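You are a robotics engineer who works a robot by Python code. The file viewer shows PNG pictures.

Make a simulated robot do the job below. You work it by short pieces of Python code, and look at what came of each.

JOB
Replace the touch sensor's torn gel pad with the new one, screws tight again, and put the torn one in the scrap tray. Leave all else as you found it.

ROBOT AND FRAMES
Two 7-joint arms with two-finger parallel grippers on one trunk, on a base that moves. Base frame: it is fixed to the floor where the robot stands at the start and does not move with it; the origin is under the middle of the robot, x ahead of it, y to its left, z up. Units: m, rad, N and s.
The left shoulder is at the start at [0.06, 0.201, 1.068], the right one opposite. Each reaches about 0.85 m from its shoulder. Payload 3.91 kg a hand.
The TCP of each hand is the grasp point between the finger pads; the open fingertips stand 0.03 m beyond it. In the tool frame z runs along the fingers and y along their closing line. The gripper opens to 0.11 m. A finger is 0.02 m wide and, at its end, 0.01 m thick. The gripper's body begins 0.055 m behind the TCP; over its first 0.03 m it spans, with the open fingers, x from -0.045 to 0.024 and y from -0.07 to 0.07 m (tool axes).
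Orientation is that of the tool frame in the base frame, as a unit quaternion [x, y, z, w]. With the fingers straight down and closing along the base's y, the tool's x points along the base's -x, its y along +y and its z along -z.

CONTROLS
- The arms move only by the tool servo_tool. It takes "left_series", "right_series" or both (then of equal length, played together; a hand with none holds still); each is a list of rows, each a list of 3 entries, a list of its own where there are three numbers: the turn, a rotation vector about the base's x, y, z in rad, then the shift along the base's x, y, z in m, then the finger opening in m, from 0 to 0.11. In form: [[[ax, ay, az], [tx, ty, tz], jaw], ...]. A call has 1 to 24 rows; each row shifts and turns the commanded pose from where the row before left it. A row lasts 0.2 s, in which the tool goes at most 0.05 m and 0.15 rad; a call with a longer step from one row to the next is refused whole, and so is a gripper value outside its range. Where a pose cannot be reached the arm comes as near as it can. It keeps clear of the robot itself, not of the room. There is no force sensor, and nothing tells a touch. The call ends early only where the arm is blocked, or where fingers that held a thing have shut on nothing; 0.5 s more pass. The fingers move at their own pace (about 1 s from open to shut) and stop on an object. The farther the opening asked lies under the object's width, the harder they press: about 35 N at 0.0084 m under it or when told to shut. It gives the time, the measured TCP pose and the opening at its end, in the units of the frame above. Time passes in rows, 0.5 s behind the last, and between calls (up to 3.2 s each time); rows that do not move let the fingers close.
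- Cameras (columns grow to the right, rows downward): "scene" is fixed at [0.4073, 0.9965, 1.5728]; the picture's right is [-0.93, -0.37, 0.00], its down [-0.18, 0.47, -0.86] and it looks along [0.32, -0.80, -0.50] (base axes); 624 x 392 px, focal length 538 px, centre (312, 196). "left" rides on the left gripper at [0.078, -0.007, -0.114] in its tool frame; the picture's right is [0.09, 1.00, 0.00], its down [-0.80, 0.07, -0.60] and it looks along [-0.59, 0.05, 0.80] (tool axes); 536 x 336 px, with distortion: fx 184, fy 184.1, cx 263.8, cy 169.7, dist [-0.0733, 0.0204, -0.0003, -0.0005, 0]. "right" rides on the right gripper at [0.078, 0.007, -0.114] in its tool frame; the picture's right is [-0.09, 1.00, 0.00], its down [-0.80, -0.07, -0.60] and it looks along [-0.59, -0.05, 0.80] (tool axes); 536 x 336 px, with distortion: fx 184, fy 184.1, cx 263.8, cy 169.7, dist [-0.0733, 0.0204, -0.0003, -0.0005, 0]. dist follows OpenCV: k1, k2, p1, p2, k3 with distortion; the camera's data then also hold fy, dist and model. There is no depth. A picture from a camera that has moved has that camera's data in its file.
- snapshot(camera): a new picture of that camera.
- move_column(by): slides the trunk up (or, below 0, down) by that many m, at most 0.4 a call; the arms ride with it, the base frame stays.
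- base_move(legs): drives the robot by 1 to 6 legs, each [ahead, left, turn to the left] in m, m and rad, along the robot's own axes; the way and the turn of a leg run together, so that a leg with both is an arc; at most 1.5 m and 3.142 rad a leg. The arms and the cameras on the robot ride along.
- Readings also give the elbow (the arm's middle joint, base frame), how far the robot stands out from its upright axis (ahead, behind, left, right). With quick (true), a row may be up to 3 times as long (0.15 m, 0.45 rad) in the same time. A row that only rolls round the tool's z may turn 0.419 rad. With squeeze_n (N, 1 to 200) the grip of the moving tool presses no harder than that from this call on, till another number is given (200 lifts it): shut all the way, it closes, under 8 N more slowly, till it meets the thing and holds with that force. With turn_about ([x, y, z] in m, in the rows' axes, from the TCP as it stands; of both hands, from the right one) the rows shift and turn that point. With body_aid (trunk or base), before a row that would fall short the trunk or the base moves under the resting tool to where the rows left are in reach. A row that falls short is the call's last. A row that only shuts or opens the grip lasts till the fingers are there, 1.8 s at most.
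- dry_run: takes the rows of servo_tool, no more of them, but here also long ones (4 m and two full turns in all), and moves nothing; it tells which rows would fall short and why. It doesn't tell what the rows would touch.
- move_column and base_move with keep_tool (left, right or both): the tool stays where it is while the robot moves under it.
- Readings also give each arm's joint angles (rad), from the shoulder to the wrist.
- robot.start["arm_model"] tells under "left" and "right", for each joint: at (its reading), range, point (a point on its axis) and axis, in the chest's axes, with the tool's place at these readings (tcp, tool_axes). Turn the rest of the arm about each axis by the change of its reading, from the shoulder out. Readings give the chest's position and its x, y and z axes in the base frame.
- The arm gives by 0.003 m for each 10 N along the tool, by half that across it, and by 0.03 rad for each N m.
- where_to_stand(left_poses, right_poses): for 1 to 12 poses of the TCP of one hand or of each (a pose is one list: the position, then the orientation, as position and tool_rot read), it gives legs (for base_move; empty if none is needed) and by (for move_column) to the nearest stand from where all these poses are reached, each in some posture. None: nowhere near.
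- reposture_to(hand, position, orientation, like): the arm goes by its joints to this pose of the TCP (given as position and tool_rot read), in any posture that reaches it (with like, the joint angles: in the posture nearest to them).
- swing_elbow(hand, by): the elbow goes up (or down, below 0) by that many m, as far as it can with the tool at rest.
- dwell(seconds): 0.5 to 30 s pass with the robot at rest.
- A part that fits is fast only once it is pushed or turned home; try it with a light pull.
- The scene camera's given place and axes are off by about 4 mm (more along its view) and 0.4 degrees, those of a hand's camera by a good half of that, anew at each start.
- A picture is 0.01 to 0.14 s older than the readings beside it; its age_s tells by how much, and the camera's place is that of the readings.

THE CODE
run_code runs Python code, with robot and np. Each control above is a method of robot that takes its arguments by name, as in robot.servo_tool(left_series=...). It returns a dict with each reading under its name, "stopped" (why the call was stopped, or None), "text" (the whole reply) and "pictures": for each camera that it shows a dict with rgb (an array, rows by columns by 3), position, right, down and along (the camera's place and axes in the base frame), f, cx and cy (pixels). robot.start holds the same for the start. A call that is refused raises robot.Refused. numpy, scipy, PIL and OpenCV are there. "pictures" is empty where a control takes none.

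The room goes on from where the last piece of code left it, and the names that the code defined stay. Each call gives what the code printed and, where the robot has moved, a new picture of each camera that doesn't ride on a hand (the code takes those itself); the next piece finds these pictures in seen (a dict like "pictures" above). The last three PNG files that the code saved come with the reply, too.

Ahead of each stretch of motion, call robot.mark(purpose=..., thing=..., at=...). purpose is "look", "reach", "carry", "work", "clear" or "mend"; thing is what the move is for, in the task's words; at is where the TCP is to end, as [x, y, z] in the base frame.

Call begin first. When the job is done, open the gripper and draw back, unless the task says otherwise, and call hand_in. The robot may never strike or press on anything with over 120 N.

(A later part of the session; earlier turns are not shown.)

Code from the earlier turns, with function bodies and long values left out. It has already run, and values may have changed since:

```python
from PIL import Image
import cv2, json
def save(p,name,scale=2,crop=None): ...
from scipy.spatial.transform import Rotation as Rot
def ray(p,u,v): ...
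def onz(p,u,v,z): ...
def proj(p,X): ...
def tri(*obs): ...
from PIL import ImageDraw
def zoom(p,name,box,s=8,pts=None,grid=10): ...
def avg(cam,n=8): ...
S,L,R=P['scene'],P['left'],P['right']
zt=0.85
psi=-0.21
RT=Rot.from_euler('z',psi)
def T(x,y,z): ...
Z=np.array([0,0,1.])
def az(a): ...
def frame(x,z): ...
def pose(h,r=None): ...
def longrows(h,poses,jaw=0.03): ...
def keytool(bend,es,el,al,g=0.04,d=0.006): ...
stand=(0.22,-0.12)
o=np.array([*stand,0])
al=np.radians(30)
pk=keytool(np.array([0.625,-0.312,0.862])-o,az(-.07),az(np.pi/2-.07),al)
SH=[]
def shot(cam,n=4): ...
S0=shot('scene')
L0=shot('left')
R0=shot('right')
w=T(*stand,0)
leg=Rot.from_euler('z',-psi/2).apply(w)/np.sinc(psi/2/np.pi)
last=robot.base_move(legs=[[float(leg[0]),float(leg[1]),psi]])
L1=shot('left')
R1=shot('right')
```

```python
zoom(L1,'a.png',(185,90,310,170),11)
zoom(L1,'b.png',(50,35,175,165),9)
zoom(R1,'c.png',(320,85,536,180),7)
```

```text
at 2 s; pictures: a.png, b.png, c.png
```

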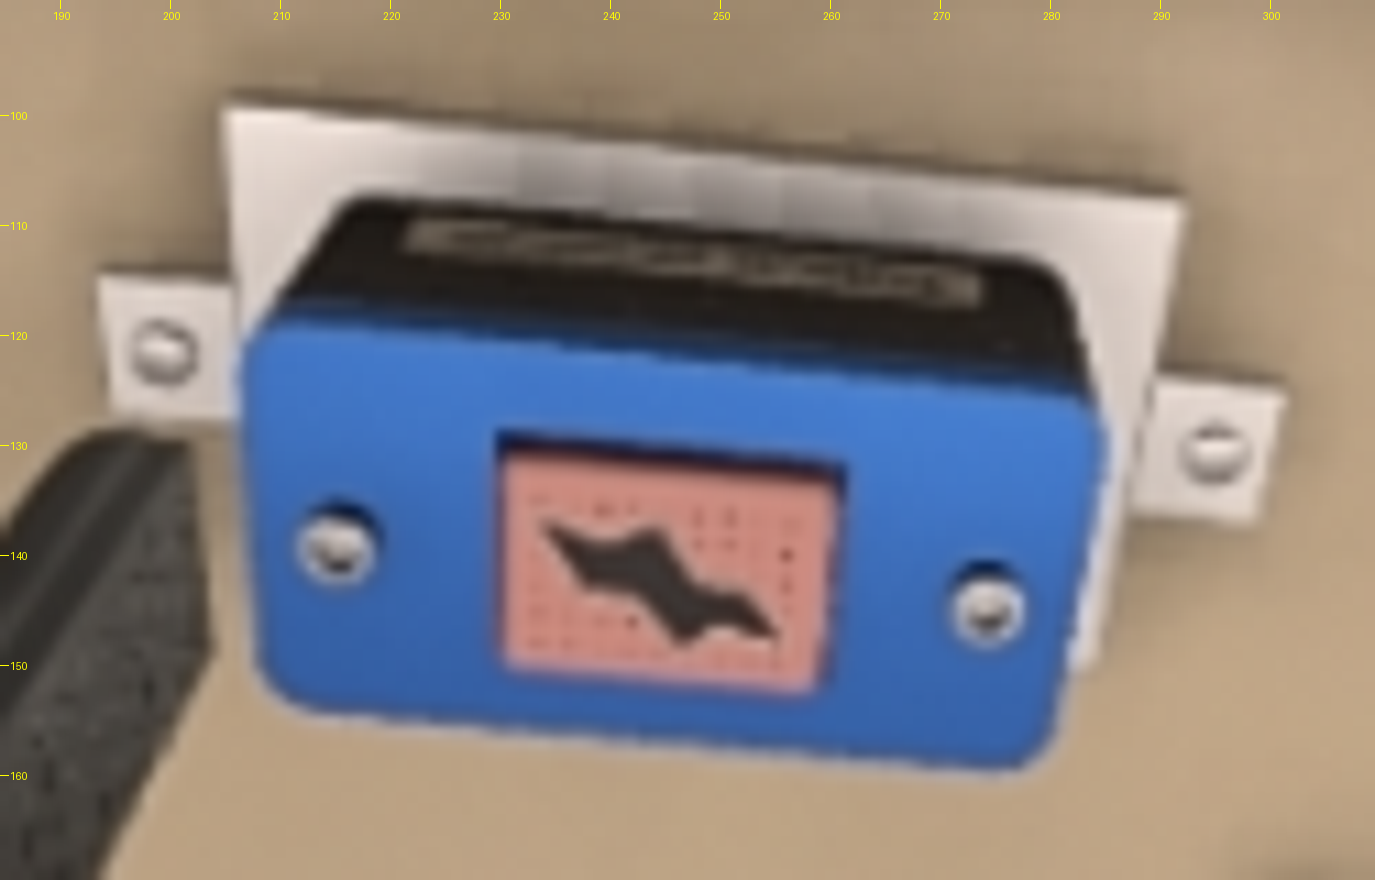

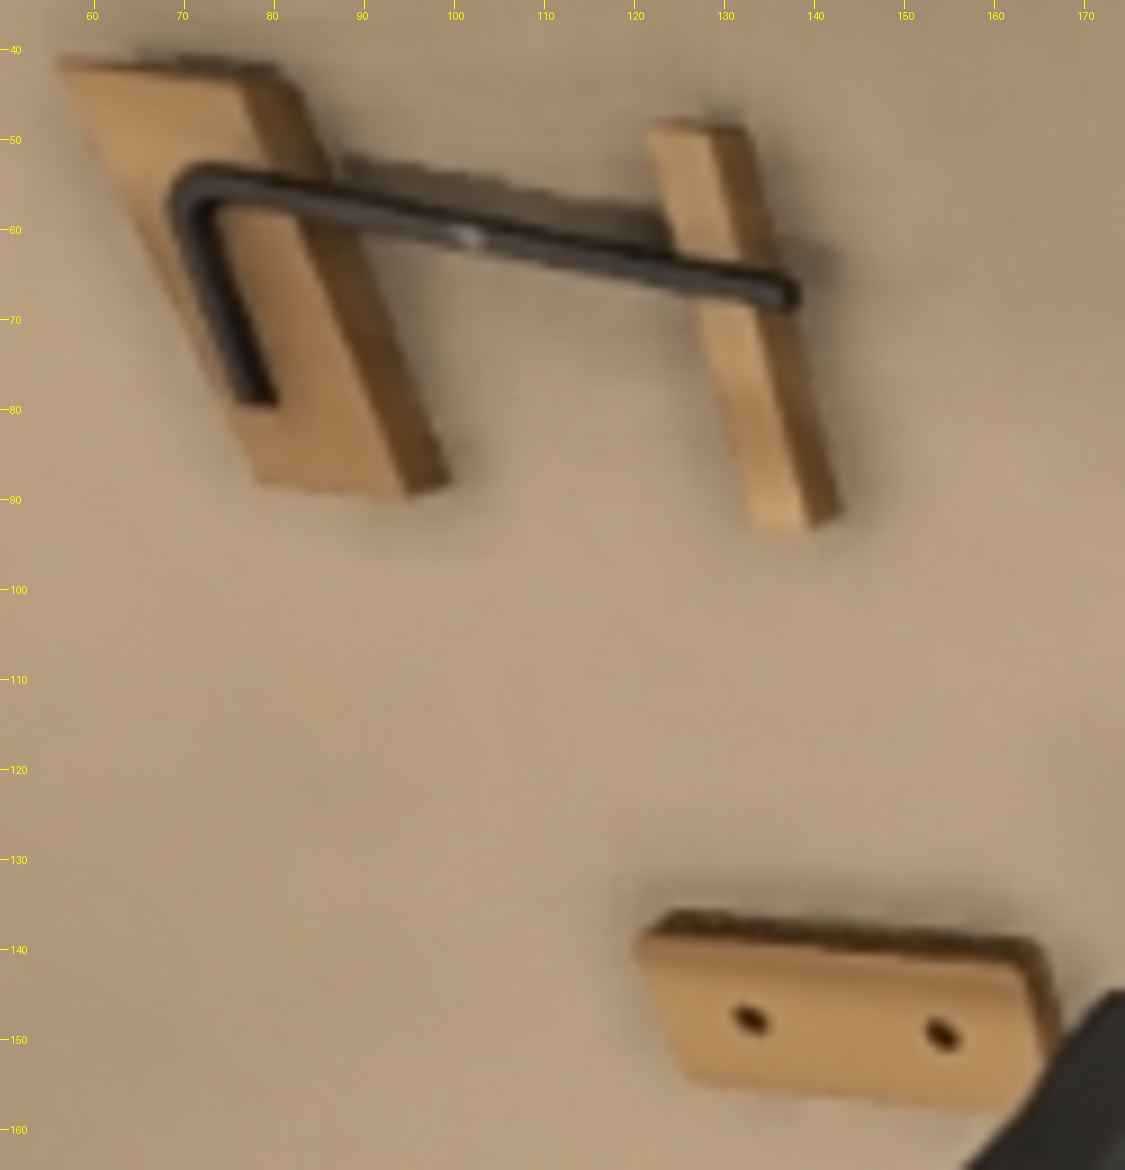

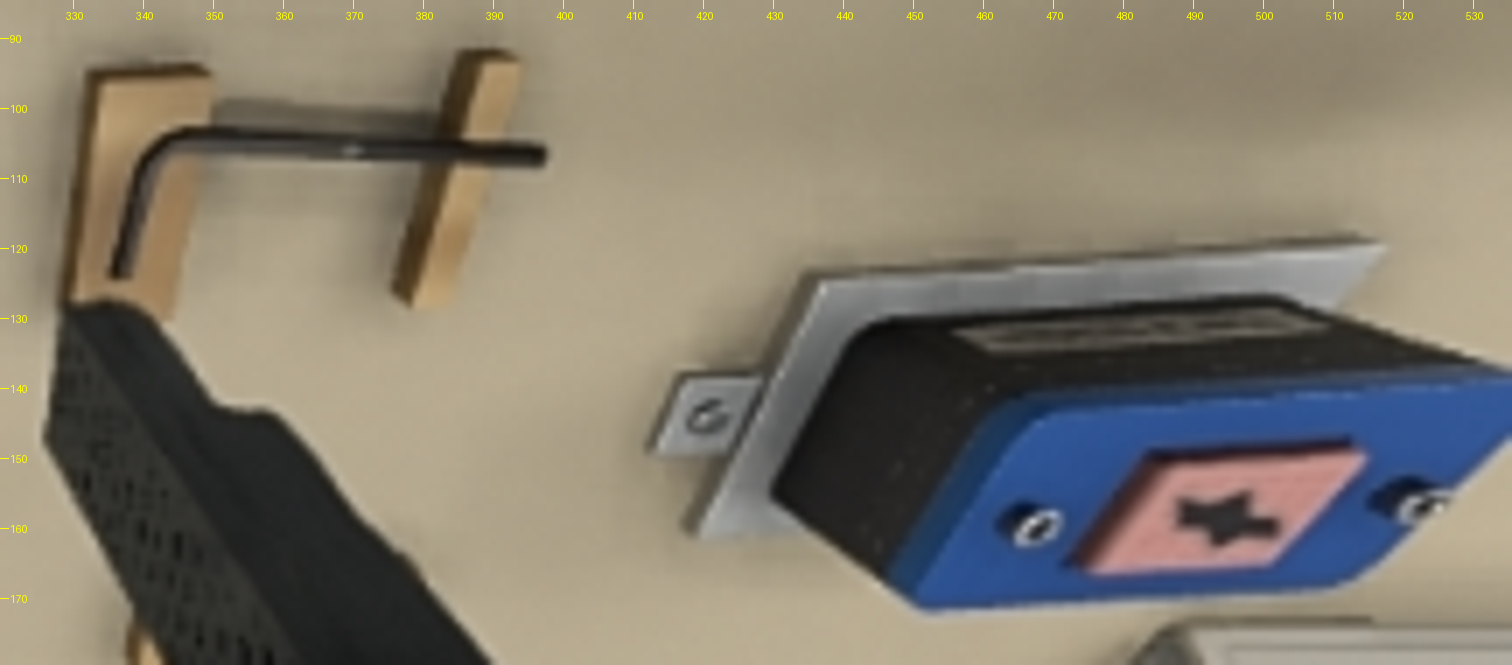

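```python
def multi(name,items,s=12,grid=5):
    ims=[]
    for it in items:
        p,box=it[0],it[1]
        zoom(p,'/tmp/_z.bmp',tuple(int(b) for b in box),s,it[2] if len(it)>2 else None,grid);ims.append(Image.open('/tmp/_z.bmp').copy())
    W=0;x=0;y=0;rowh=0;pos=[]
    for im in ims:
        if x+im.width>1560 and x>0: x=0;y+=rowh+6;rowh=0
        pos.append((x,y));x+=im.width+6;rowh=max(rowh,im.height);W=max(W,x)
    out=Image.new('RGB',(W,y+rowh))
    for im,q in zip(ims,pos): out.paste(im,q)
    out.save(name)
def gam(p,g=0.55):
    q=dict(p);q['rgb']=(255*(p['rgb']/255.)**g).astype(np.uint8);return q
def tips(p,op=None):
    h='L' if p['cam']=='left' else 'R';t,Q=p[h];op=p['open'][h=='R'] if op is None else op
    return t+Q.apply([[sx*.01,sy*op/2,.03] for sy in(-1,1) for sx in (1,-1)])
multi('a.png',[(gam(L1),(165,120,215,170),proj(L1,tips(L1))),(gam(L1),(312,130,362,180),proj(L1,tips(L1))),(gam(R1),(165,130,215,180),proj(R1,tips(R1))),(gam(R0),(312,120,362,170),proj(R1,tips(R1)))],13)
zoom(R1,'b.png',(322,85,402,135),18,grid=5)
zoom(R1,'c.png',(405,112,536,178),11,grid=5)
```

```text
at 2 s; pictures: a.png, b.png, c.png
```

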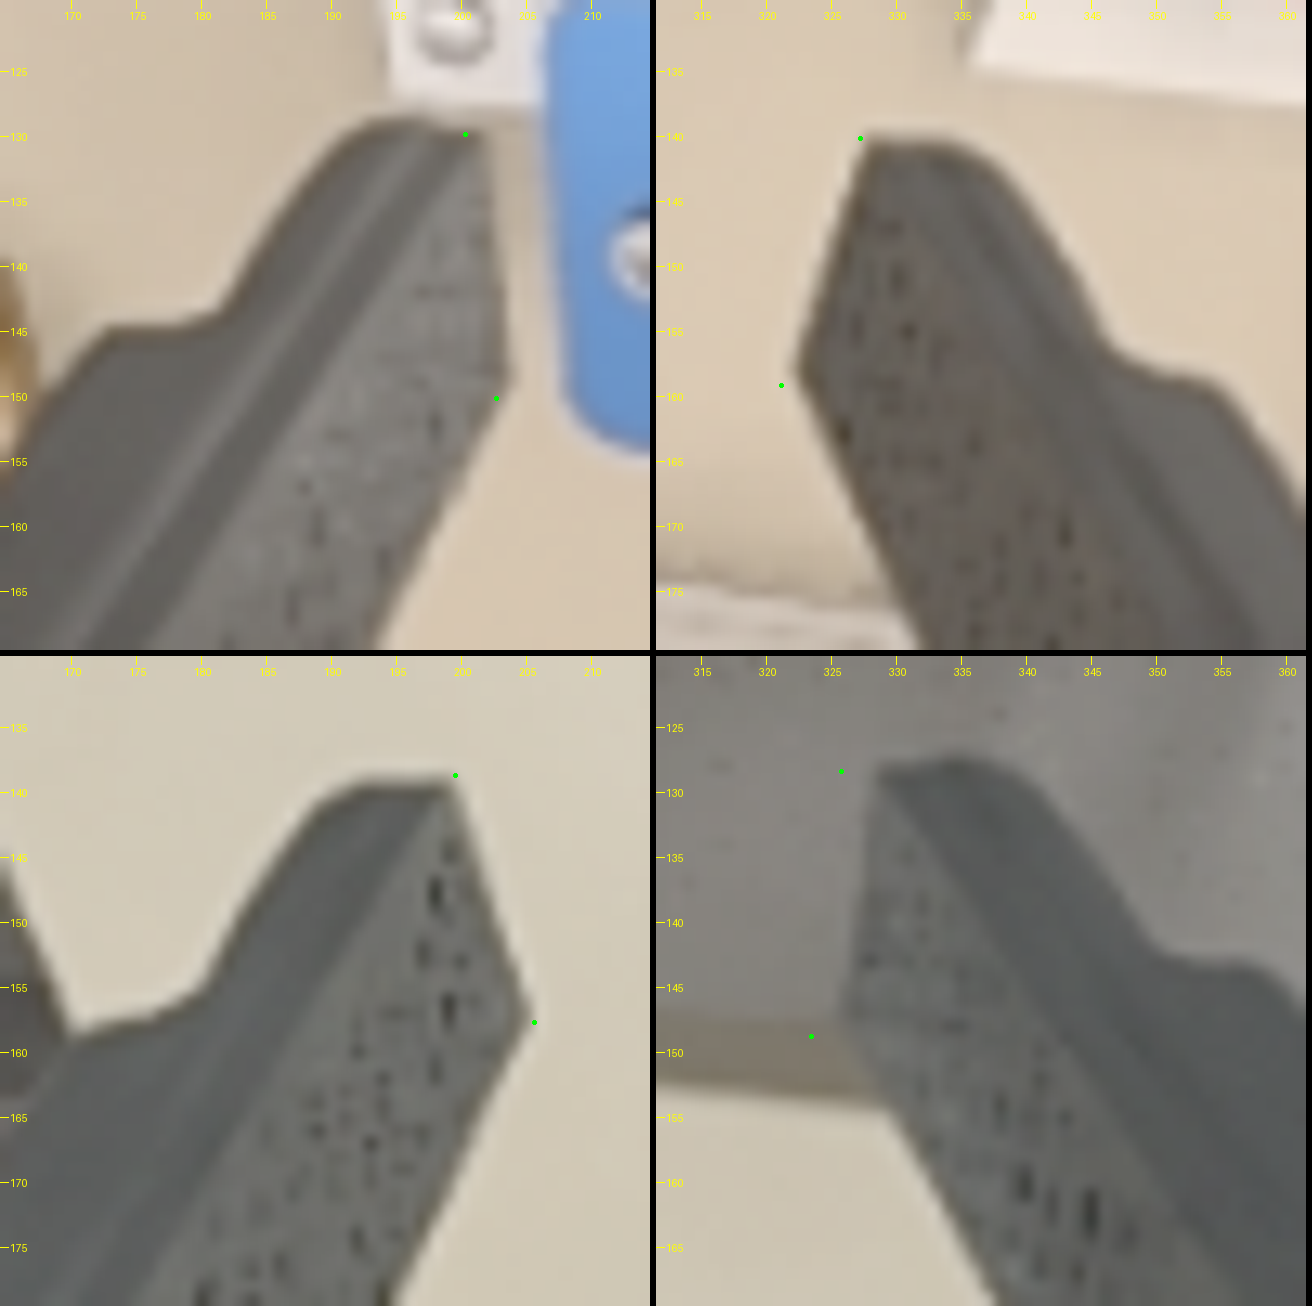

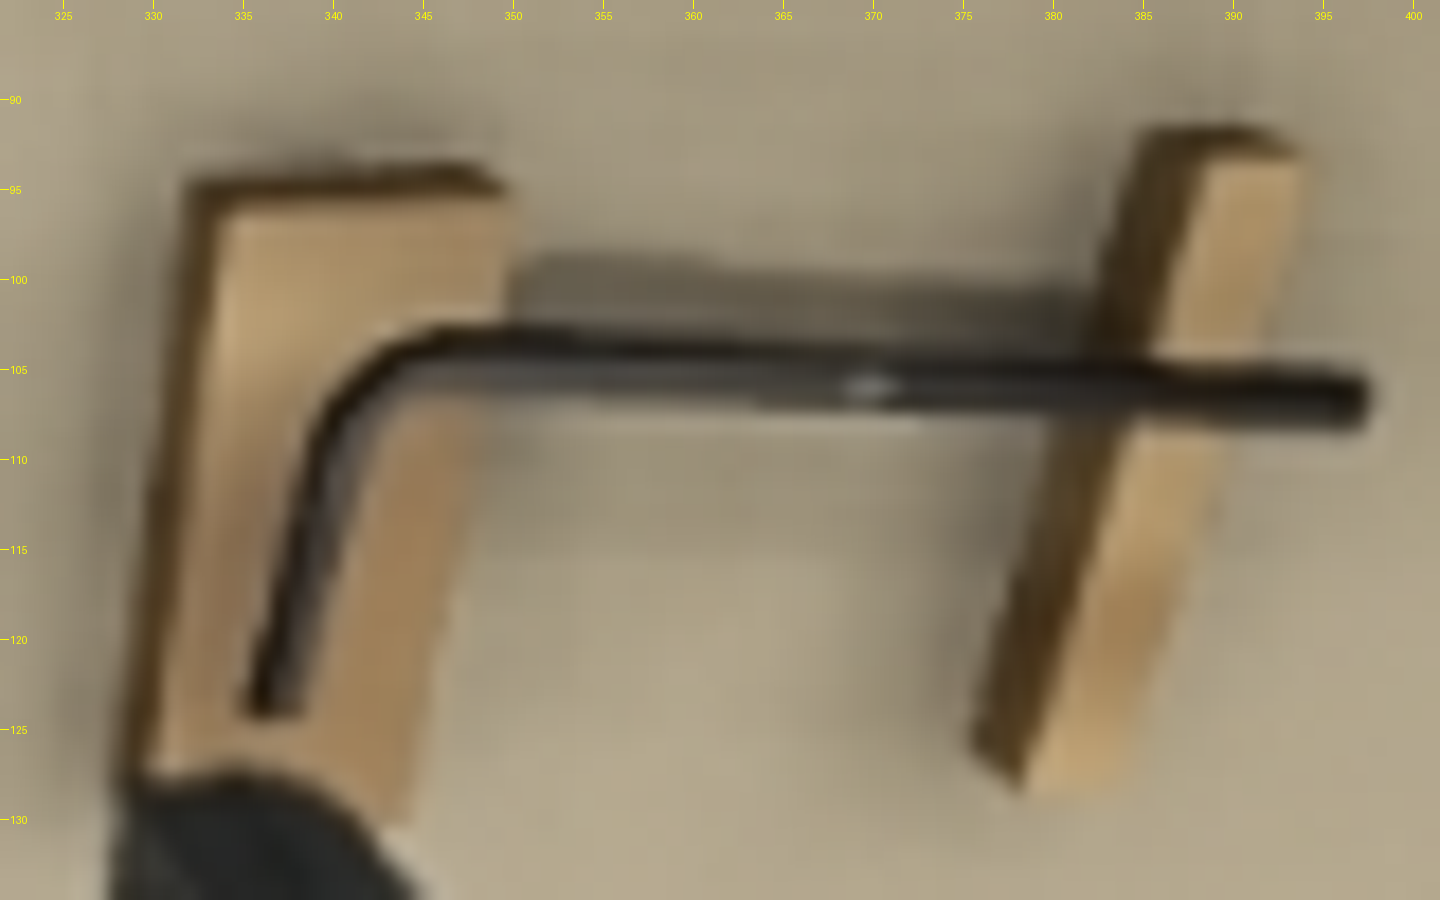

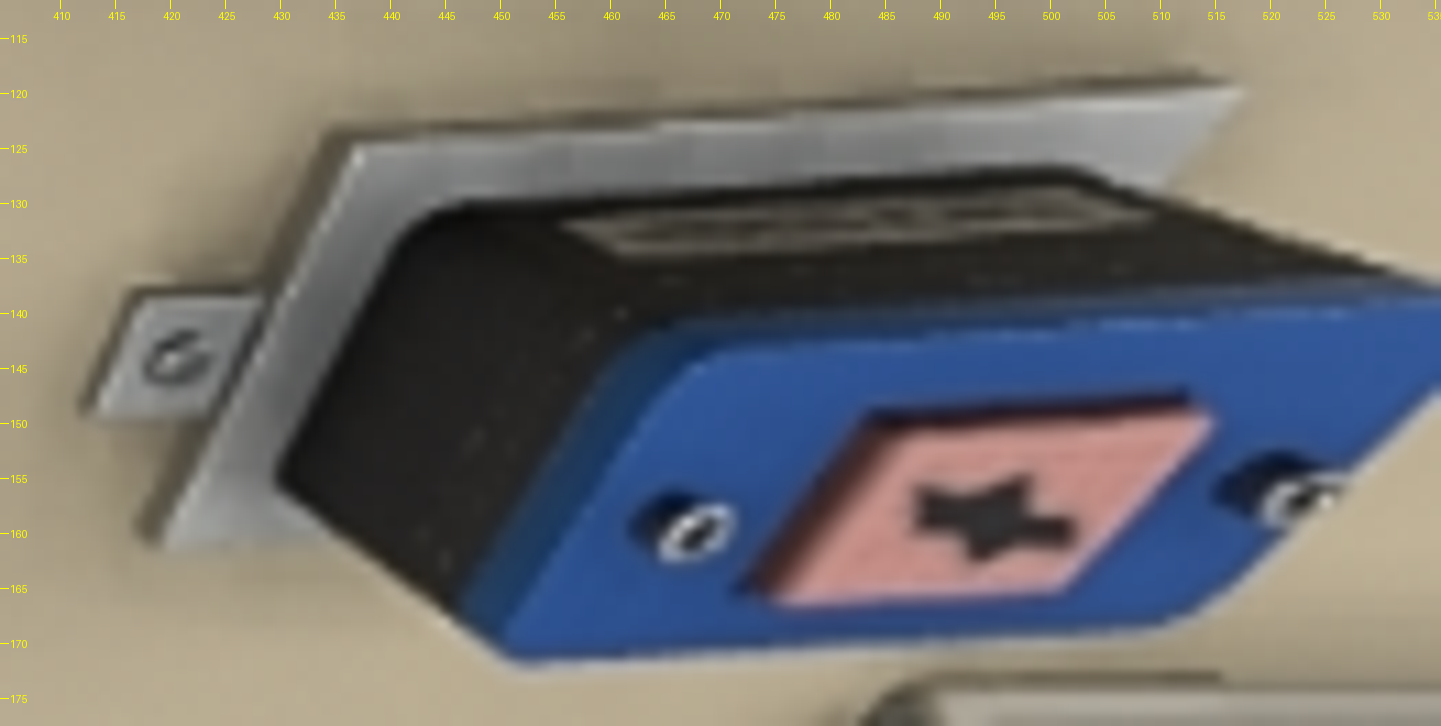

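```python
from scipy.optimize import least_squares
OBS=[]
def ob(p,sig=0.4,**k):
    for n,uv in k.items(): OBS.append((p['id'],n,uv[0],uv[1],sig))
FING=[] # shot, sx, sy, u, v
for p,l in((L1,[(201.7,129.7),(203.9,149.0),(327.6,139.8),(322.0,158.2)]),(R1,[(199.5,138.8),(205.3,157.2),(328.3,127.9),(325.5,147.6)])):
    for (sx,sy),uv in zip([(1,-1),(-1,-1),(1,1),(-1,1)],l): FING.append((p['id'],sx,sy,*uv))
ob(L1,sR=(215.1,139.5),sL=(274.2,145.0),plNR=(204.6,99.2),plNL=(292.3,107.9),boltR=(199.4,121.6),tabNR=(193.3,114.6),gNR=(229.9,130.6),gNL=(260.7,133.6),gFR=(229.9,150.2),gFL=(258.7,152.7),
   r2NR=(121.2,48.9),r2NL=(128.2,49.5),r2FL=(139.2,93.6),r1NR=(55.8,42.0),r1NL=(76.2,43.9),r1FL=(95,89.7),kS=(78.2,79.8),kL=(137.0,67.1),hR=(132.9,147.8),hL=(154.2,149.5),t1=(99.7,88.2),t2=(143.4,91.9))
ob(R1,sR=(467.6,159.8),sL=(523.2,156.9),plNR=(436.6,124.5),plNL=(517.8,119.4),boltR=(420.6,144.0),tabNR=(417.7,138.5),gNR=(486.6,150.2),gNL=(515.3,148.6),gFR=(474.4,166.6),gFL=(501.3,165.0),
   r2NR=(388.4,93.2),r2NL=(394.2,93.1),r2FL=(383.9,128.6),r1NR=(334,96),r1NL=(350.6,95.3),r1FL=(344.2,130.3),kS=(336.6,124.5),kL=(397.2,106.6))
ob(L0,0.5,hR=(41.7,195.4),hL=(61,199.2),sR=(95.7,211.5),kL=(39.6,153.3),plNR=(97.6,177.3),r2NR=(24.8,141.2),boltR=(96,188))
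ob(R0,0.5,r2NR=(250,183.1),r2NL=(255,183.3),r1NR=(208.7,179),r1NL=(220.8,179.6))
ob(S0,0.5,hR=(396.3,159.8),hL=(390,164.9),sR=(390.5,171.8),sL=(375.3,184.6),kL=(434,178.3),plNR=(406.3,190.3),gNL=(384.3,182.7),gNR=(392.2,175.5),gFL=(373.6,179.8))
def camRt(p): return np.array(p['position']),Rot.from_matrix(np.stack([p['right'],p['down'],p['along']],1))
def mount0(cam):
    ts=[];rs=[]
    for p in SH:
        if p['cam']==cam:
            t,Q=p['L' if cam=='left' else 'R'];c,C=camRt(p);ts.append(Q.inv().apply(c-t));rs.append((Q.inv()*C).as_quat())
    return np.mean(ts,0),Rot.from_quat(rs).mean(),np.array(ts)
M0={c:mount0(c) for c in('left','right')};print(M0['left'][2],M0['right'][2])
CAL={c:np.zeros(6) for c in('left','right','scene')};DS={};PT={};FG=np.array([0.0096,0.03,0.0])
def setcam(p,c,C):
    q=dict(p);m=C.as_matrix();q['position']=c;q['right'],q['down'],q['along']=m[:,0],m[:,1],m[:,2];return q
def toolcam(p,cal=None):
    cal=CAL[p['cam']] if cal is None else cal;m=M0[p['cam']]
    return setcam(p,m[0]+cal[:3],m[1]*Rot.from_rotvec(cal[3:]))
def cc(p,cal=None,ds=None):
    cal=CAL[p['cam']] if cal is None else cal
    if p['cam']=='scene':
        c,C=camRt(p);return setcam(p,c+cal[:3],C*Rot.from_rotvec(cal[3:]))
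    ds=DS.get(p['id'],np.zeros(6)) if ds is None else ds
    t,Q=p['L' if p['cam']=='left' else 'R'];t=t+ds[:3];Q=Rot.from_rotvec(ds[3:])*Q;m=M0[p['cam']]
    return setcam(p,t+Q.apply(m[0]+cal[:3]),Q*m[1]*Rot.from_rotvec(cal[3:]))
SAMEZ=[['sR','sL'],['plNR','plNL'],['gNR','gNL','gFR','gFL'],['r2NR','r2NL','r2FL','r1NR','r1NL','r1FL'],['kS','kL'],['hR','hL']]
SP,SR=0.0004,0.0015
def BA(verbose=True):
    global FG
    cnt={}
    for o in OBS: cnt.setdefault(o[1],[]).append(o)
    names=[n for n in cnt if len(cnt[n])>1];ids=sorted({o[0] for o in OBS if o[1] in names})
    for n in names:
        if n not in PT: PT[n]=tri(*[(cc(SH[o[0]]),o[2],o[3]) for o in cnt[n]])[0]
    cams=['left','right','scene']
    x0=np.concatenate([CAL[c] for c in cams]+[FG]+[DS.get(i,np.zeros(6)) for i in ids]+[PT[n] for n in names])
    by={i:[o for o in OBS if o[0]==i and o[1] in names] for i in ids}
    def un(x):
        k=21+6*len(ids)
        return {c:x[6*j:6*j+6] for j,c in enumerate(cams)},x[18:21],dict(zip(ids,x[21:k].reshape(-1,6))),dict(zip(names,x[k:].reshape(-1,3)))
    def f(x,show=False):
        cal,fg,ds,pt=un(x);r=[]
        for c in cams: r+= [cal[c][:3]/(.005 if c=='scene' else .002),cal[c][3:]/(.007 if c=='scene' else .0045)]
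        r.append((fg-[.0097,.03,0])/[.0005,.0005,.0003])
        for i in ids:
            r+=[ds[i][:3]/(.002 if i<3 else SP),ds[i][3:]/(.003 if i<3 else SR)]
            e=proj(cc(SH[i],cal[SH[i]['cam']],ds[i]),np.array([pt[o[1]] for o in by[i]]))-np.array([o[2:4] for o in by[i]])
            r.append((e/np.array([o[4] for o in by[i]])[:,None]).ravel())
            if show: print(i,SH[i]['cam'],'rms %.2f'%np.sqrt((e**2).mean()),'ds',(ds[i]*1000).round(1),[(o[1],k.round(1).tolist()) for o,k in zip(by[i],e) if abs(k).max()>.7])
        for i,sx,sy,u,v in FING:
            p=SH[i];op=p['open'][p['cam']=='right']
            e=proj(toolcam(p,cal[p['cam']]),[sx*fg[0],sy*(op/2+fg[2]),fg[1]])[0]-[u,v];r.append(e/.3)
            if show and abs(e).max()>.5: print('fing',i,e)
        for g in SAMEZ:
            zz=np.array([pt[n][2] for n in g if n in pt])
            if len(zz)>1: r.append((zz-zz.mean())/.0002)
        return np.concatenate(r)
    s=least_squares(f,x0,x_scale=1e-3,loss='soft_l1',f_scale=2)
    cal,FG,ds,pt=un(s.x);CAL.update(cal);DS.update(ds);PT.update(pt)
    if verbose:
        f(s.x,True);print({c:(CAL[c]*1000).round(1) for c in cams},FG)
BA()
for n in PT: print(n,PT[n])
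for n,top in(('t1','r1FL'),('t2','r2FL')):
    o=[o for o in OBS if o[1]==n][0];c,d=ray(cc(L1),o[2],o[3]);s=((PT[top]-c)[:2]@d[:2])/(d[:2]@d[:2]);print(n,c+s*d)
```

```text
[[ 0.0783 -0.0077 -0.1141]
 [ 0.0789 -0.0074 -0.114 ]] [[ 0.0773  0.0076 -0.1141]
 [ 0.0782  0.0081 -0.1152]]
0 scene rms 0.28 ds [ 0.  0.  0. -0.  0.  0.] [('gNR', [0.1, 0.8])]
1 left rms 0.16 ds [-1.5 -0.4  0.5 -0.5  0.8 -0.6] []
2 right rms 0.23 ds [ 1.   1.   0.2  0.2 -0.4  0.7] []
3 left rms 0.12 ds [ 0.1 -0.1  0.  -0.2 -0.2  0.5] []
4 right rms 0.19 ds [-0.1  0.1 -0.  -0.2  0.4 -0. ] []
{'left': array([ 0.4, -0.2, -1.3,  0.1, -1.1, -1.1]), 'right': array([-1.4, -0.7,  1.6,  1.3, -1.7,  0.5]), 'scene': array([-0.4,  3.2, -3.1, -5.8,  1.3, -2.8])} [0.0095 0.03   0.0001]
sR [ 0.6709 -0.2381  0.9106]
sL [ 0.6891 -0.154   0.9107]
plNR [ 0.627  -0.2564  0.8531]
plNL [ 0.6562 -0.1196  0.8532]
boltR [ 0.6625 -0.2765  0.8519]
tabNR [ 0.6496 -0.2834  0.8504]
gNR [ 0.6598 -0.2141  0.91  ]
gNL [ 0.6692 -0.1719  0.91  ]
gFR [ 0.691  -0.2206  0.9101]
gFL [ 0.6997 -0.1778  0.9101]
r2NR [ 0.545  -0.3512  0.8577]
r2NL [ 0.547  -0.3418  0.8577]
r2FL [ 0.6048 -0.3544  0.8578]
r1NR [ 0.527  -0.4355  0.8577]
r1NL [ 0.532  -0.4101  0.8577]
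r1FL [ 0.5898 -0.4225  0.8577]
kS [ 0.5733 -0.4359  0.8613]
kL [ 0.569  -0.3373  0.8613]
hR [ 0.6943 -0.4151  0.8579]
hL [ 0.7028 -0.3756  0.8579]
t1 [ 0.5896 -0.4226  0.8475]
t2 [ 0.6048 -0.3544  0.8463]
at 2 s; pictures: none, as the robot has not moved
```

```python
for p in SH[1:]: print(p['cam'],p['position'],p['right'],p['along'],p['L' if p['cam']=='left' else 'R'][0])
r=robot.snapshot(camera='right');print({k:v for k,v in r.items() if k!='pictures'},r['pictures']['right']['position'])
def ortho(p,z,c,w,h,res=0.0001,ang=0):
    # top view: image up = az(ang), image left = az(ang+90)
    ii,jj=np.mgrid[0:int(h/res),0:int(w/res)]
    X=np.array([c[0],c[1],z])+(h/2-(ii.ravel()[:,None]+.5)*res)*az(ang)+(w/2-(jj.ravel()[:,None]+.5)*res)*az(ang+np.pi/2)
    uv=proj(p,X).reshape(*ii.shape,2).astype(np.float32)
    return cv2.remap(p['rgb'],uv[...,0],uv[...,1],cv2.INTER_CUBIC)
def ogrid(a,res=0.0001,step=0.005,lines=False):
    im=Image.fromarray(a);d=ImageDraw.Draw(im);H,W=a.shape[:2];k=step/res
    for i in range(-40,41):
        X=W/2-i*k;Y=H/2-i*k
        d.line([X,0,X,H if (i==0 and lines) else 8],fill=(255,255,0));d.text((X-6,10),str(round(i*step*1000)),fill=(255,255,0))
        d.line([0,Y,W if (i==0 and lines) else 8,Y],fill=(255,255,0));d.text((10,Y-5),str(round(i*step*1000)),fill=(255,255,0))
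    return np.array(im)
Image.fromarray(np.vstack([ogrid(ortho(cc(p),0.8605,(0.565,-0.385),0.14,0.06,ang=psi)) for p in(L1,R1)])).save('a.png')
L1b=avg('left',16);L1['rgb']=L1b['rgb']
Image.fromarray(np.hstack([ogrid(ortho(cc(L1),PT[n][2],PT[n],0.016,0.016,res=0.000025,ang=psi),0.000025,0.001) for n in('sL','sR')])).save('b.png')
zoom(L1,'c.png',(330,82,410,146),16,grid=5)
```

```text
left [0.3592 0.0828 1.1475] [-0.0897  0.996  -0.0011] [ 0.5911  0.0524 -0.8049] [0.4373 0.0907 1.0332]
right [ 0.2967 -0.3002  1.1516] [0.0903 0.9959 0.0005] [ 0.5911 -0.0531 -0.8049] [ 0.3738 -0.308   1.0374]
left [ 0.558  -0.1544  1.1468] [0.1068 0.9942 0.0015] [ 0.5892 -0.0621 -0.8056] [ 0.6366 -0.1625  1.0326]
right [ 0.4238 -0.5187  1.1528] [0.2794 0.9602 0.0012] [ 0.5699 -0.1649 -0.805 ] [ 0.4988 -0.5415  1.0374]
{'stopped': None, 'text': 'taken', 'taken': ''} [ 0.4238 -0.5187  1.1528]
at 2 s; pictures: a.png, b.png, c.png
```

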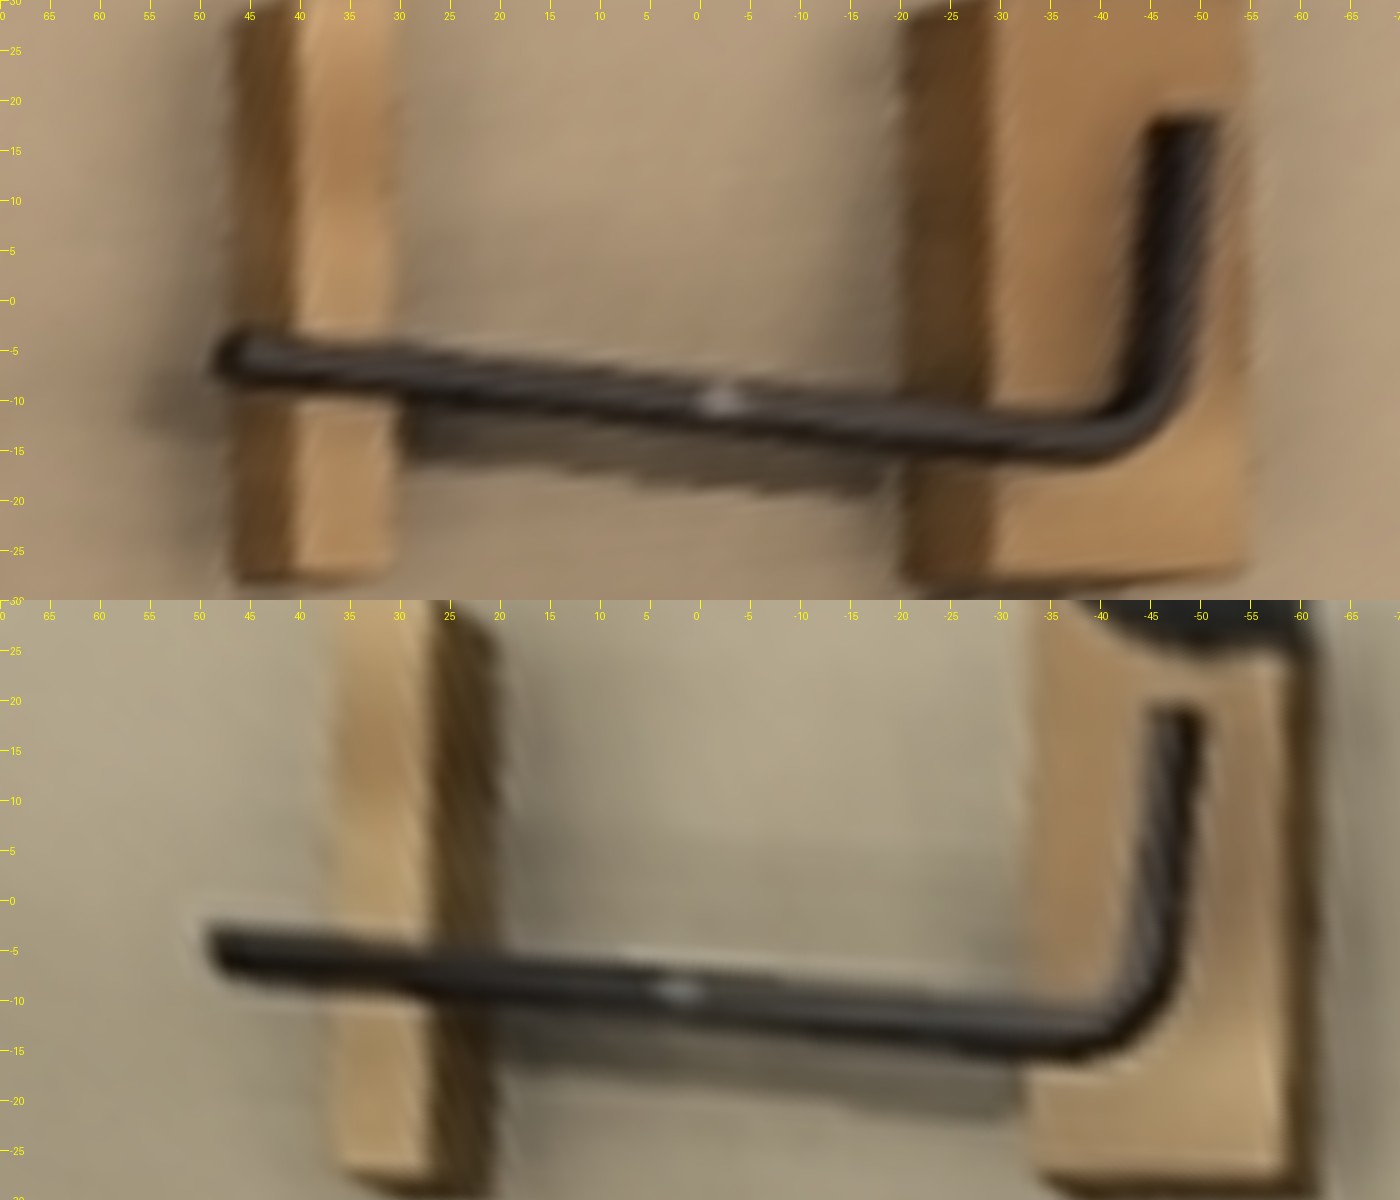

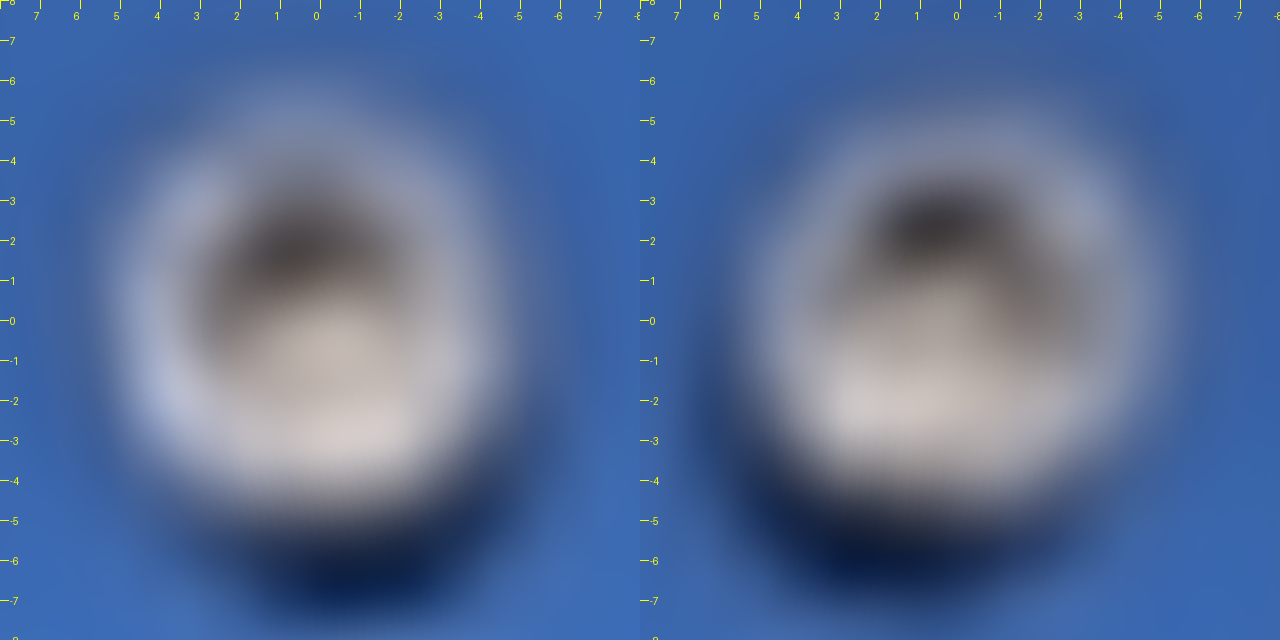

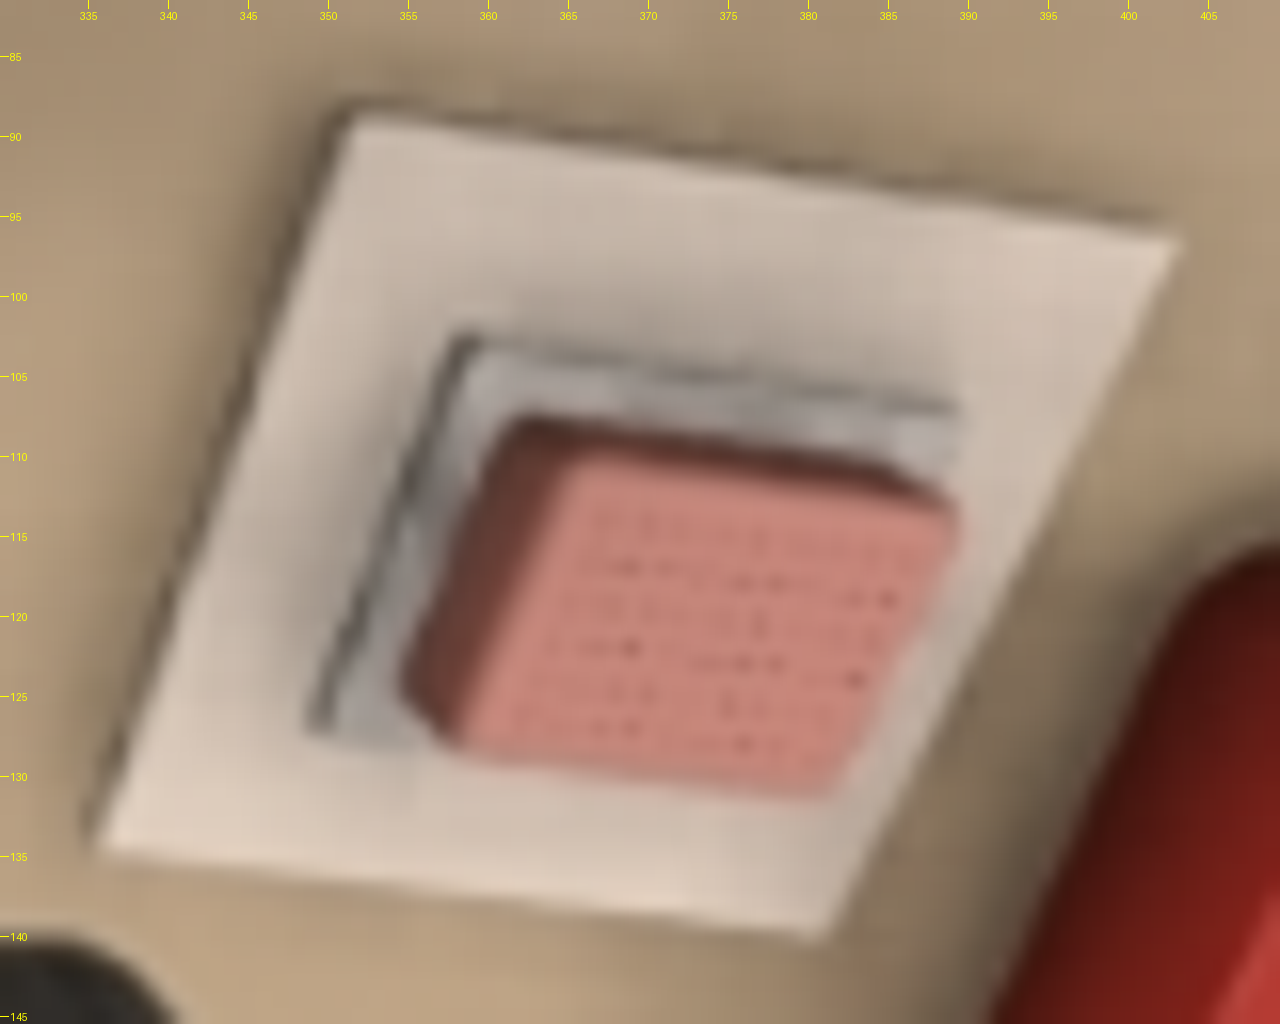

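```python
CMD={h:pose(h) for h in('left','right')};JAW={'left':0.11,'right':0.11}
LOG=[]
from scipy.spatial.transform import Slerp
def plan(h,wps,jaw=None,v=0.04,w=0.13,n=None,smooth=True,nmin=1):
    p0,R0_=CMD[h];ps=np.array([p0]+[np.array(a[0]) for a in wps]);Rs=Rot.concatenate([R0_]+[a[1] for a in wps])
    c=[max(np.linalg.norm(ps[i+1]-ps[i])/v,(Rs[i+1]*Rs[i].inv()).magnitude()/w,1e-6) for i in range(len(wps))]
    s=np.concatenate([[0],np.cumsum(c)])
    N=n or max(nmin,int(np.ceil(s[-1]+(1.5 if smooth and s[-1]>1 else 0))))
    wt=np.ones(N)
    if smooth and N>=4: wt[0]=wt[-1]=.45;wt[1]=wt[-2]=.85
    u=np.clip(np.cumsum(wt)/wt.sum()*s[-1],0,s[-1]);sl=Slerp(s,Rs)
    j=JAW[h] if jaw is None else jaw
    return [(np.array([np.interp(x,s,ps[:,k]) for k in range(3)]),sl(x),j) for x in u]
def torows(h,tr):
    p,Q=CMD[h];rows=[]
    for q,Qn,j in tr:
        rows.append([(Qn*Q.inv()).as_rotvec().tolist(),(q-p).tolist(),float(j)]);p,Q=q,Qn
    return rows
def run(left=None,right=None,quiet=False,**kw):
    global last
    tr={h:t for h,t in(('left',left),('right',right)) if t}
    N=max(len(t) for t in tr.values())
    for h in tr: tr[h]=tr[h]+[tr[h][-1]]*(N-len(tr[h]))
    for i in range(0,N,24):
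        last=robot.servo_tool(**{h+'_series':torows(h,tr[h][i:i+24]) for h in tr},**kw)
        for h in tr:
            e=tr[h][i:i+24][-1];CMD[h]=(e[0],e[1]);JAW[h]=e[2]
        LOG.append((dict(CMD),{k:v for k,v in last.items() if k!='pictures'}))
        extra=[l for l in last['text'].split('\n') if not l.startswith(('t:','left_','right_','trunk travel','robot x','stands out','chest'))]
        if last['stopped'] or extra: print('STOP/NOTE',last['stopped'],extra)
        if last['stopped']: break
    if not quiet:
        for h in tr: rep(h)
    if last['stopped']: raise RuntimeError('stopped')
def err(h):
    p,Q=pose(h);return (p-CMD[h][0])*1000,(Q*CMD[h][1].inv()).as_rotvec()*1000
def rep(h):
    e,r=err(h);print(h,'t',last['t'],pose(h)[0],'err mm',e.round(1),'mrad',r.round(1),'open',last[h+'_opening'],'q',last[h+'_joint angles'])
def dry(h,tr): print(robot.dry_run(**{h+'_series':torows(h,tr)})['text'])
c0=np.array([0.565,-0.385,0.8605])
bend0=c0-0.0142*az(psi)-0.0447*az(psi+np.pi/2);es0=az(psi-.099);el0=az(psi-.099+np.pi/2)
al=np.radians(30)
pk=keytool(bend0,es0,el0,al,g=0.037,d=0.0055);zt_=pk[1].apply(Z)
tr=plan('right',[(pk[0]-0.03*zt_,pk[1])],jaw=0.0125)
dry('right',tr);print(len(tr))
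robot.mark(purpose='reach',thing='hex key',at=pk[0].tolist())
run(right=tr);print(last['text'],list(last['pictures']))
R2=shot('right');L2=shot('left')
save(R2,'r.png',2.5);zoom(L2,'l.png',(0,0,170,120),8)
```

```text
every row is in reach
14
STOP/NOTE None ["right joints allow a turn about the tool's z of: [2.443, -4.712]"]
right t 6.2 [ 0.5261 -0.3822  0.909 ] err mm [-1.   0.   1.3] mrad [ 2.3 -0.7  3.9] open 0.0128 q [-0.367, 0.475, -0.054, 2.461, -1.96, 0.527, 0.677]
t: 6.2
left_position: [0.6358, -0.1617, 1.0326]
left_tool_rot: [0.098, 0.995, 0.0, -0.001]
left_opening: 0.11
left_joint angles: [-0.401, 0.469, 0.012, 1.71, -0.36, 1.133, 0.595]
left_elbow: [0.435, 0.041, 1.3711]
right_position: [0.5261, -0.3822, 0.909]
right_tool_rot: [-0.571, 0.779, -0.208, 0.154]
right_opening: 0.0128
right_joint angles: [-0.367, 0.475, -0.054, 2.461, -1.96, 0.527, 0.677]
right_elbow: [0.3416, -0.4525, 1.3691]
right joints allow a turn about the tool's z of: [2.443, -4.712]
trunk travel left (down, up): [-0.512, 0.078]
robot x, y, heading: [0.1922, -0.1631, -0.198]
stands out: [0.49, 0.287, 0.316, 0.322]
chest position: [0.1923, -0.1662, 1.0671]
chest axes: [[0.981, -0.1941, -0.0016], [0.1941, 0.981, 0.0001], [0.0015, -0.0004, 1.0]] []
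at 6 s; pictures: scene, r.png, l.png
```

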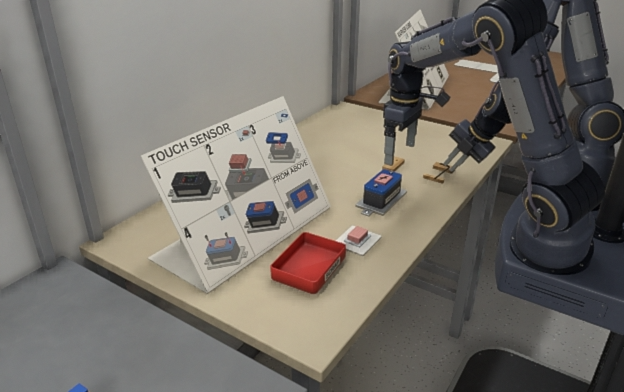

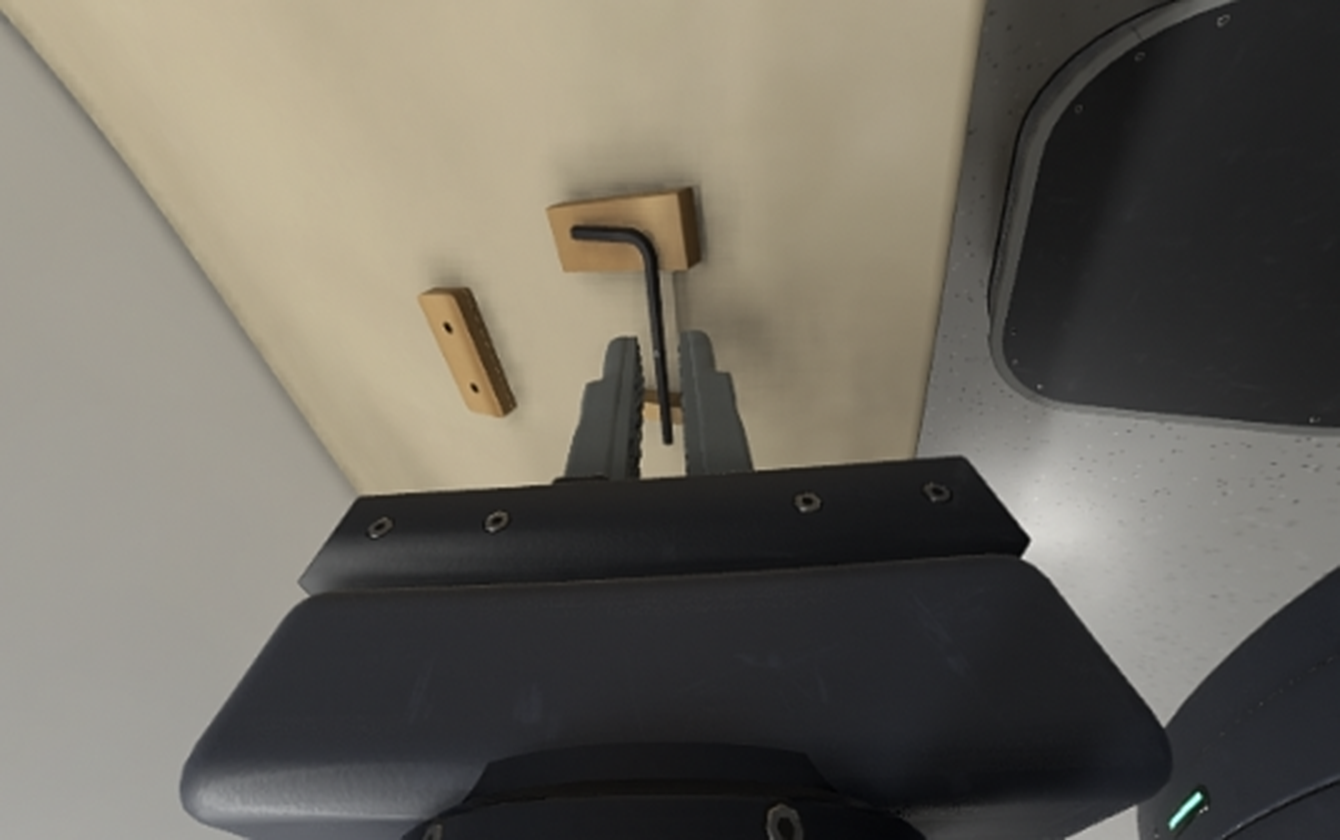

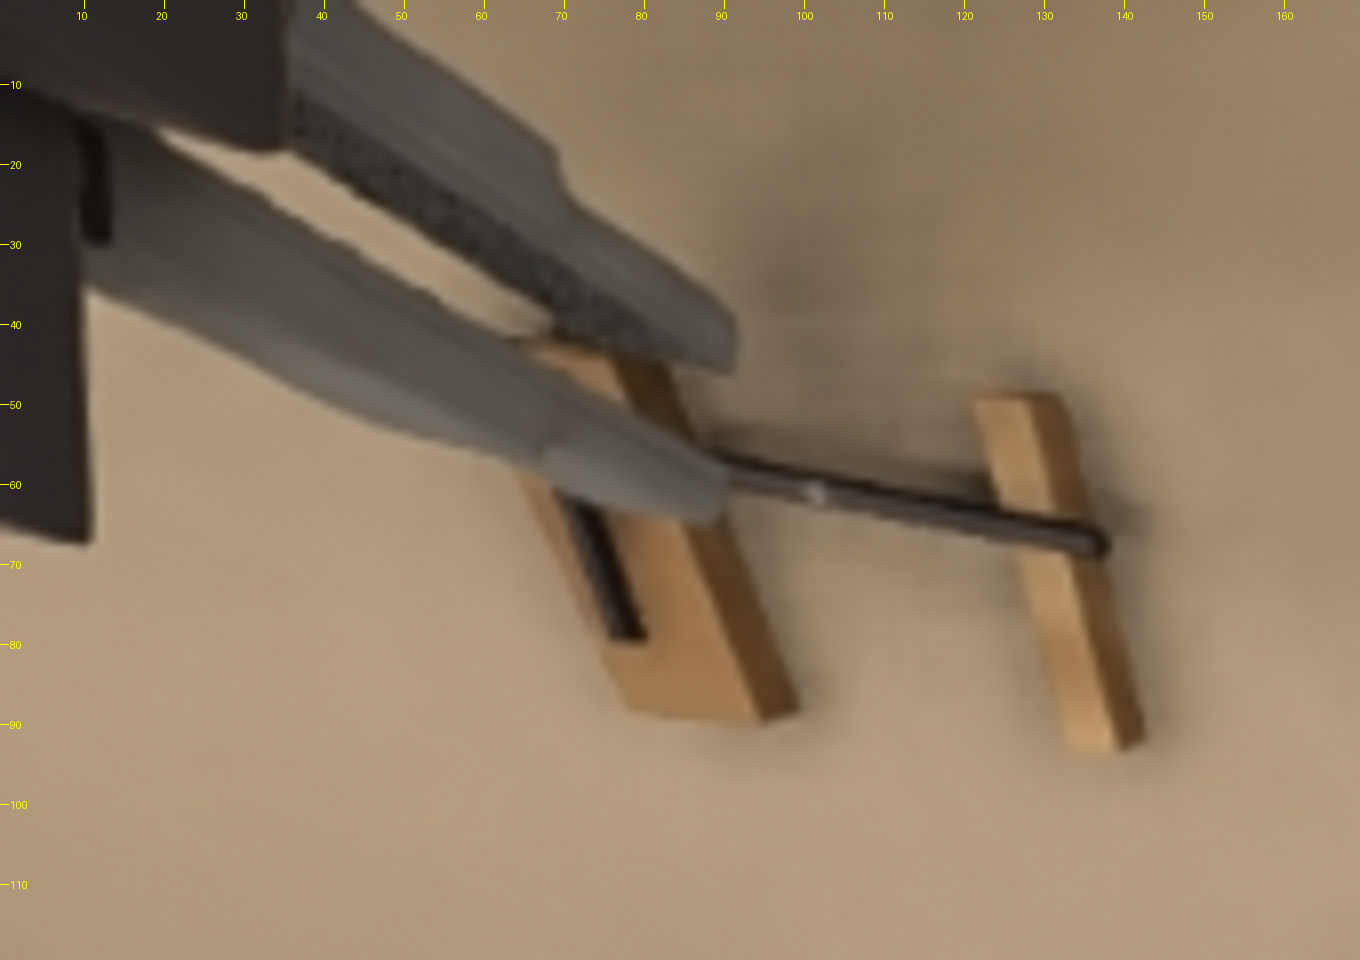

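```python
print(L2['position'],L2['right'],L2['along'],R2['position'])
print(mount0('right')[2],mount0('left')[2])
ns=['r1NR','r1NL','r1FL','kS','kL','hR','hL','t1']
pp=proj(cc(R2),np.array([PT[n] for n in ns if n in PT]+[bend0,[*PT['r1NR'][:2],0.847],[*PT['r1NL'][:2],0.847]]));print(pp)
zoom(R2,'a.png',(212,68,288,118),18,pp,grid=5)
zoom(R2,'b.png',(160,108,300,190),10,pp,grid=5)
```

```text
[ 0.5602 -0.1538  1.1459] [0.1077 0.9942 0.0016] [ 0.5886 -0.0624 -0.8059] [ 0.4419 -0.437   1.005 ]
[[ 0.0773  0.0076 -0.1141]
 [ 0.0782  0.0081 -0.1152]
 [ 0.0773  0.0072 -0.1152]] [[ 0.0783 -0.0077 -0.1141]
 [ 0.0789 -0.0074 -0.114 ]
 [ 0.0759 -0.007  -0.1131]]
[[271.2913  74.4159]
 [276.1618 105.6124]
 [226.5712 106.7935]
 [229.8193  90.6812]
 [268.1308 175.129 ]
 [179.9085 128.9768]
 [190.5743 153.4006]
 [259.6624  91.9218]
 [277.1111  72.038 ]
 [281.3375 102.0406]]
at 6 s; pictures: a.png, b.png
```

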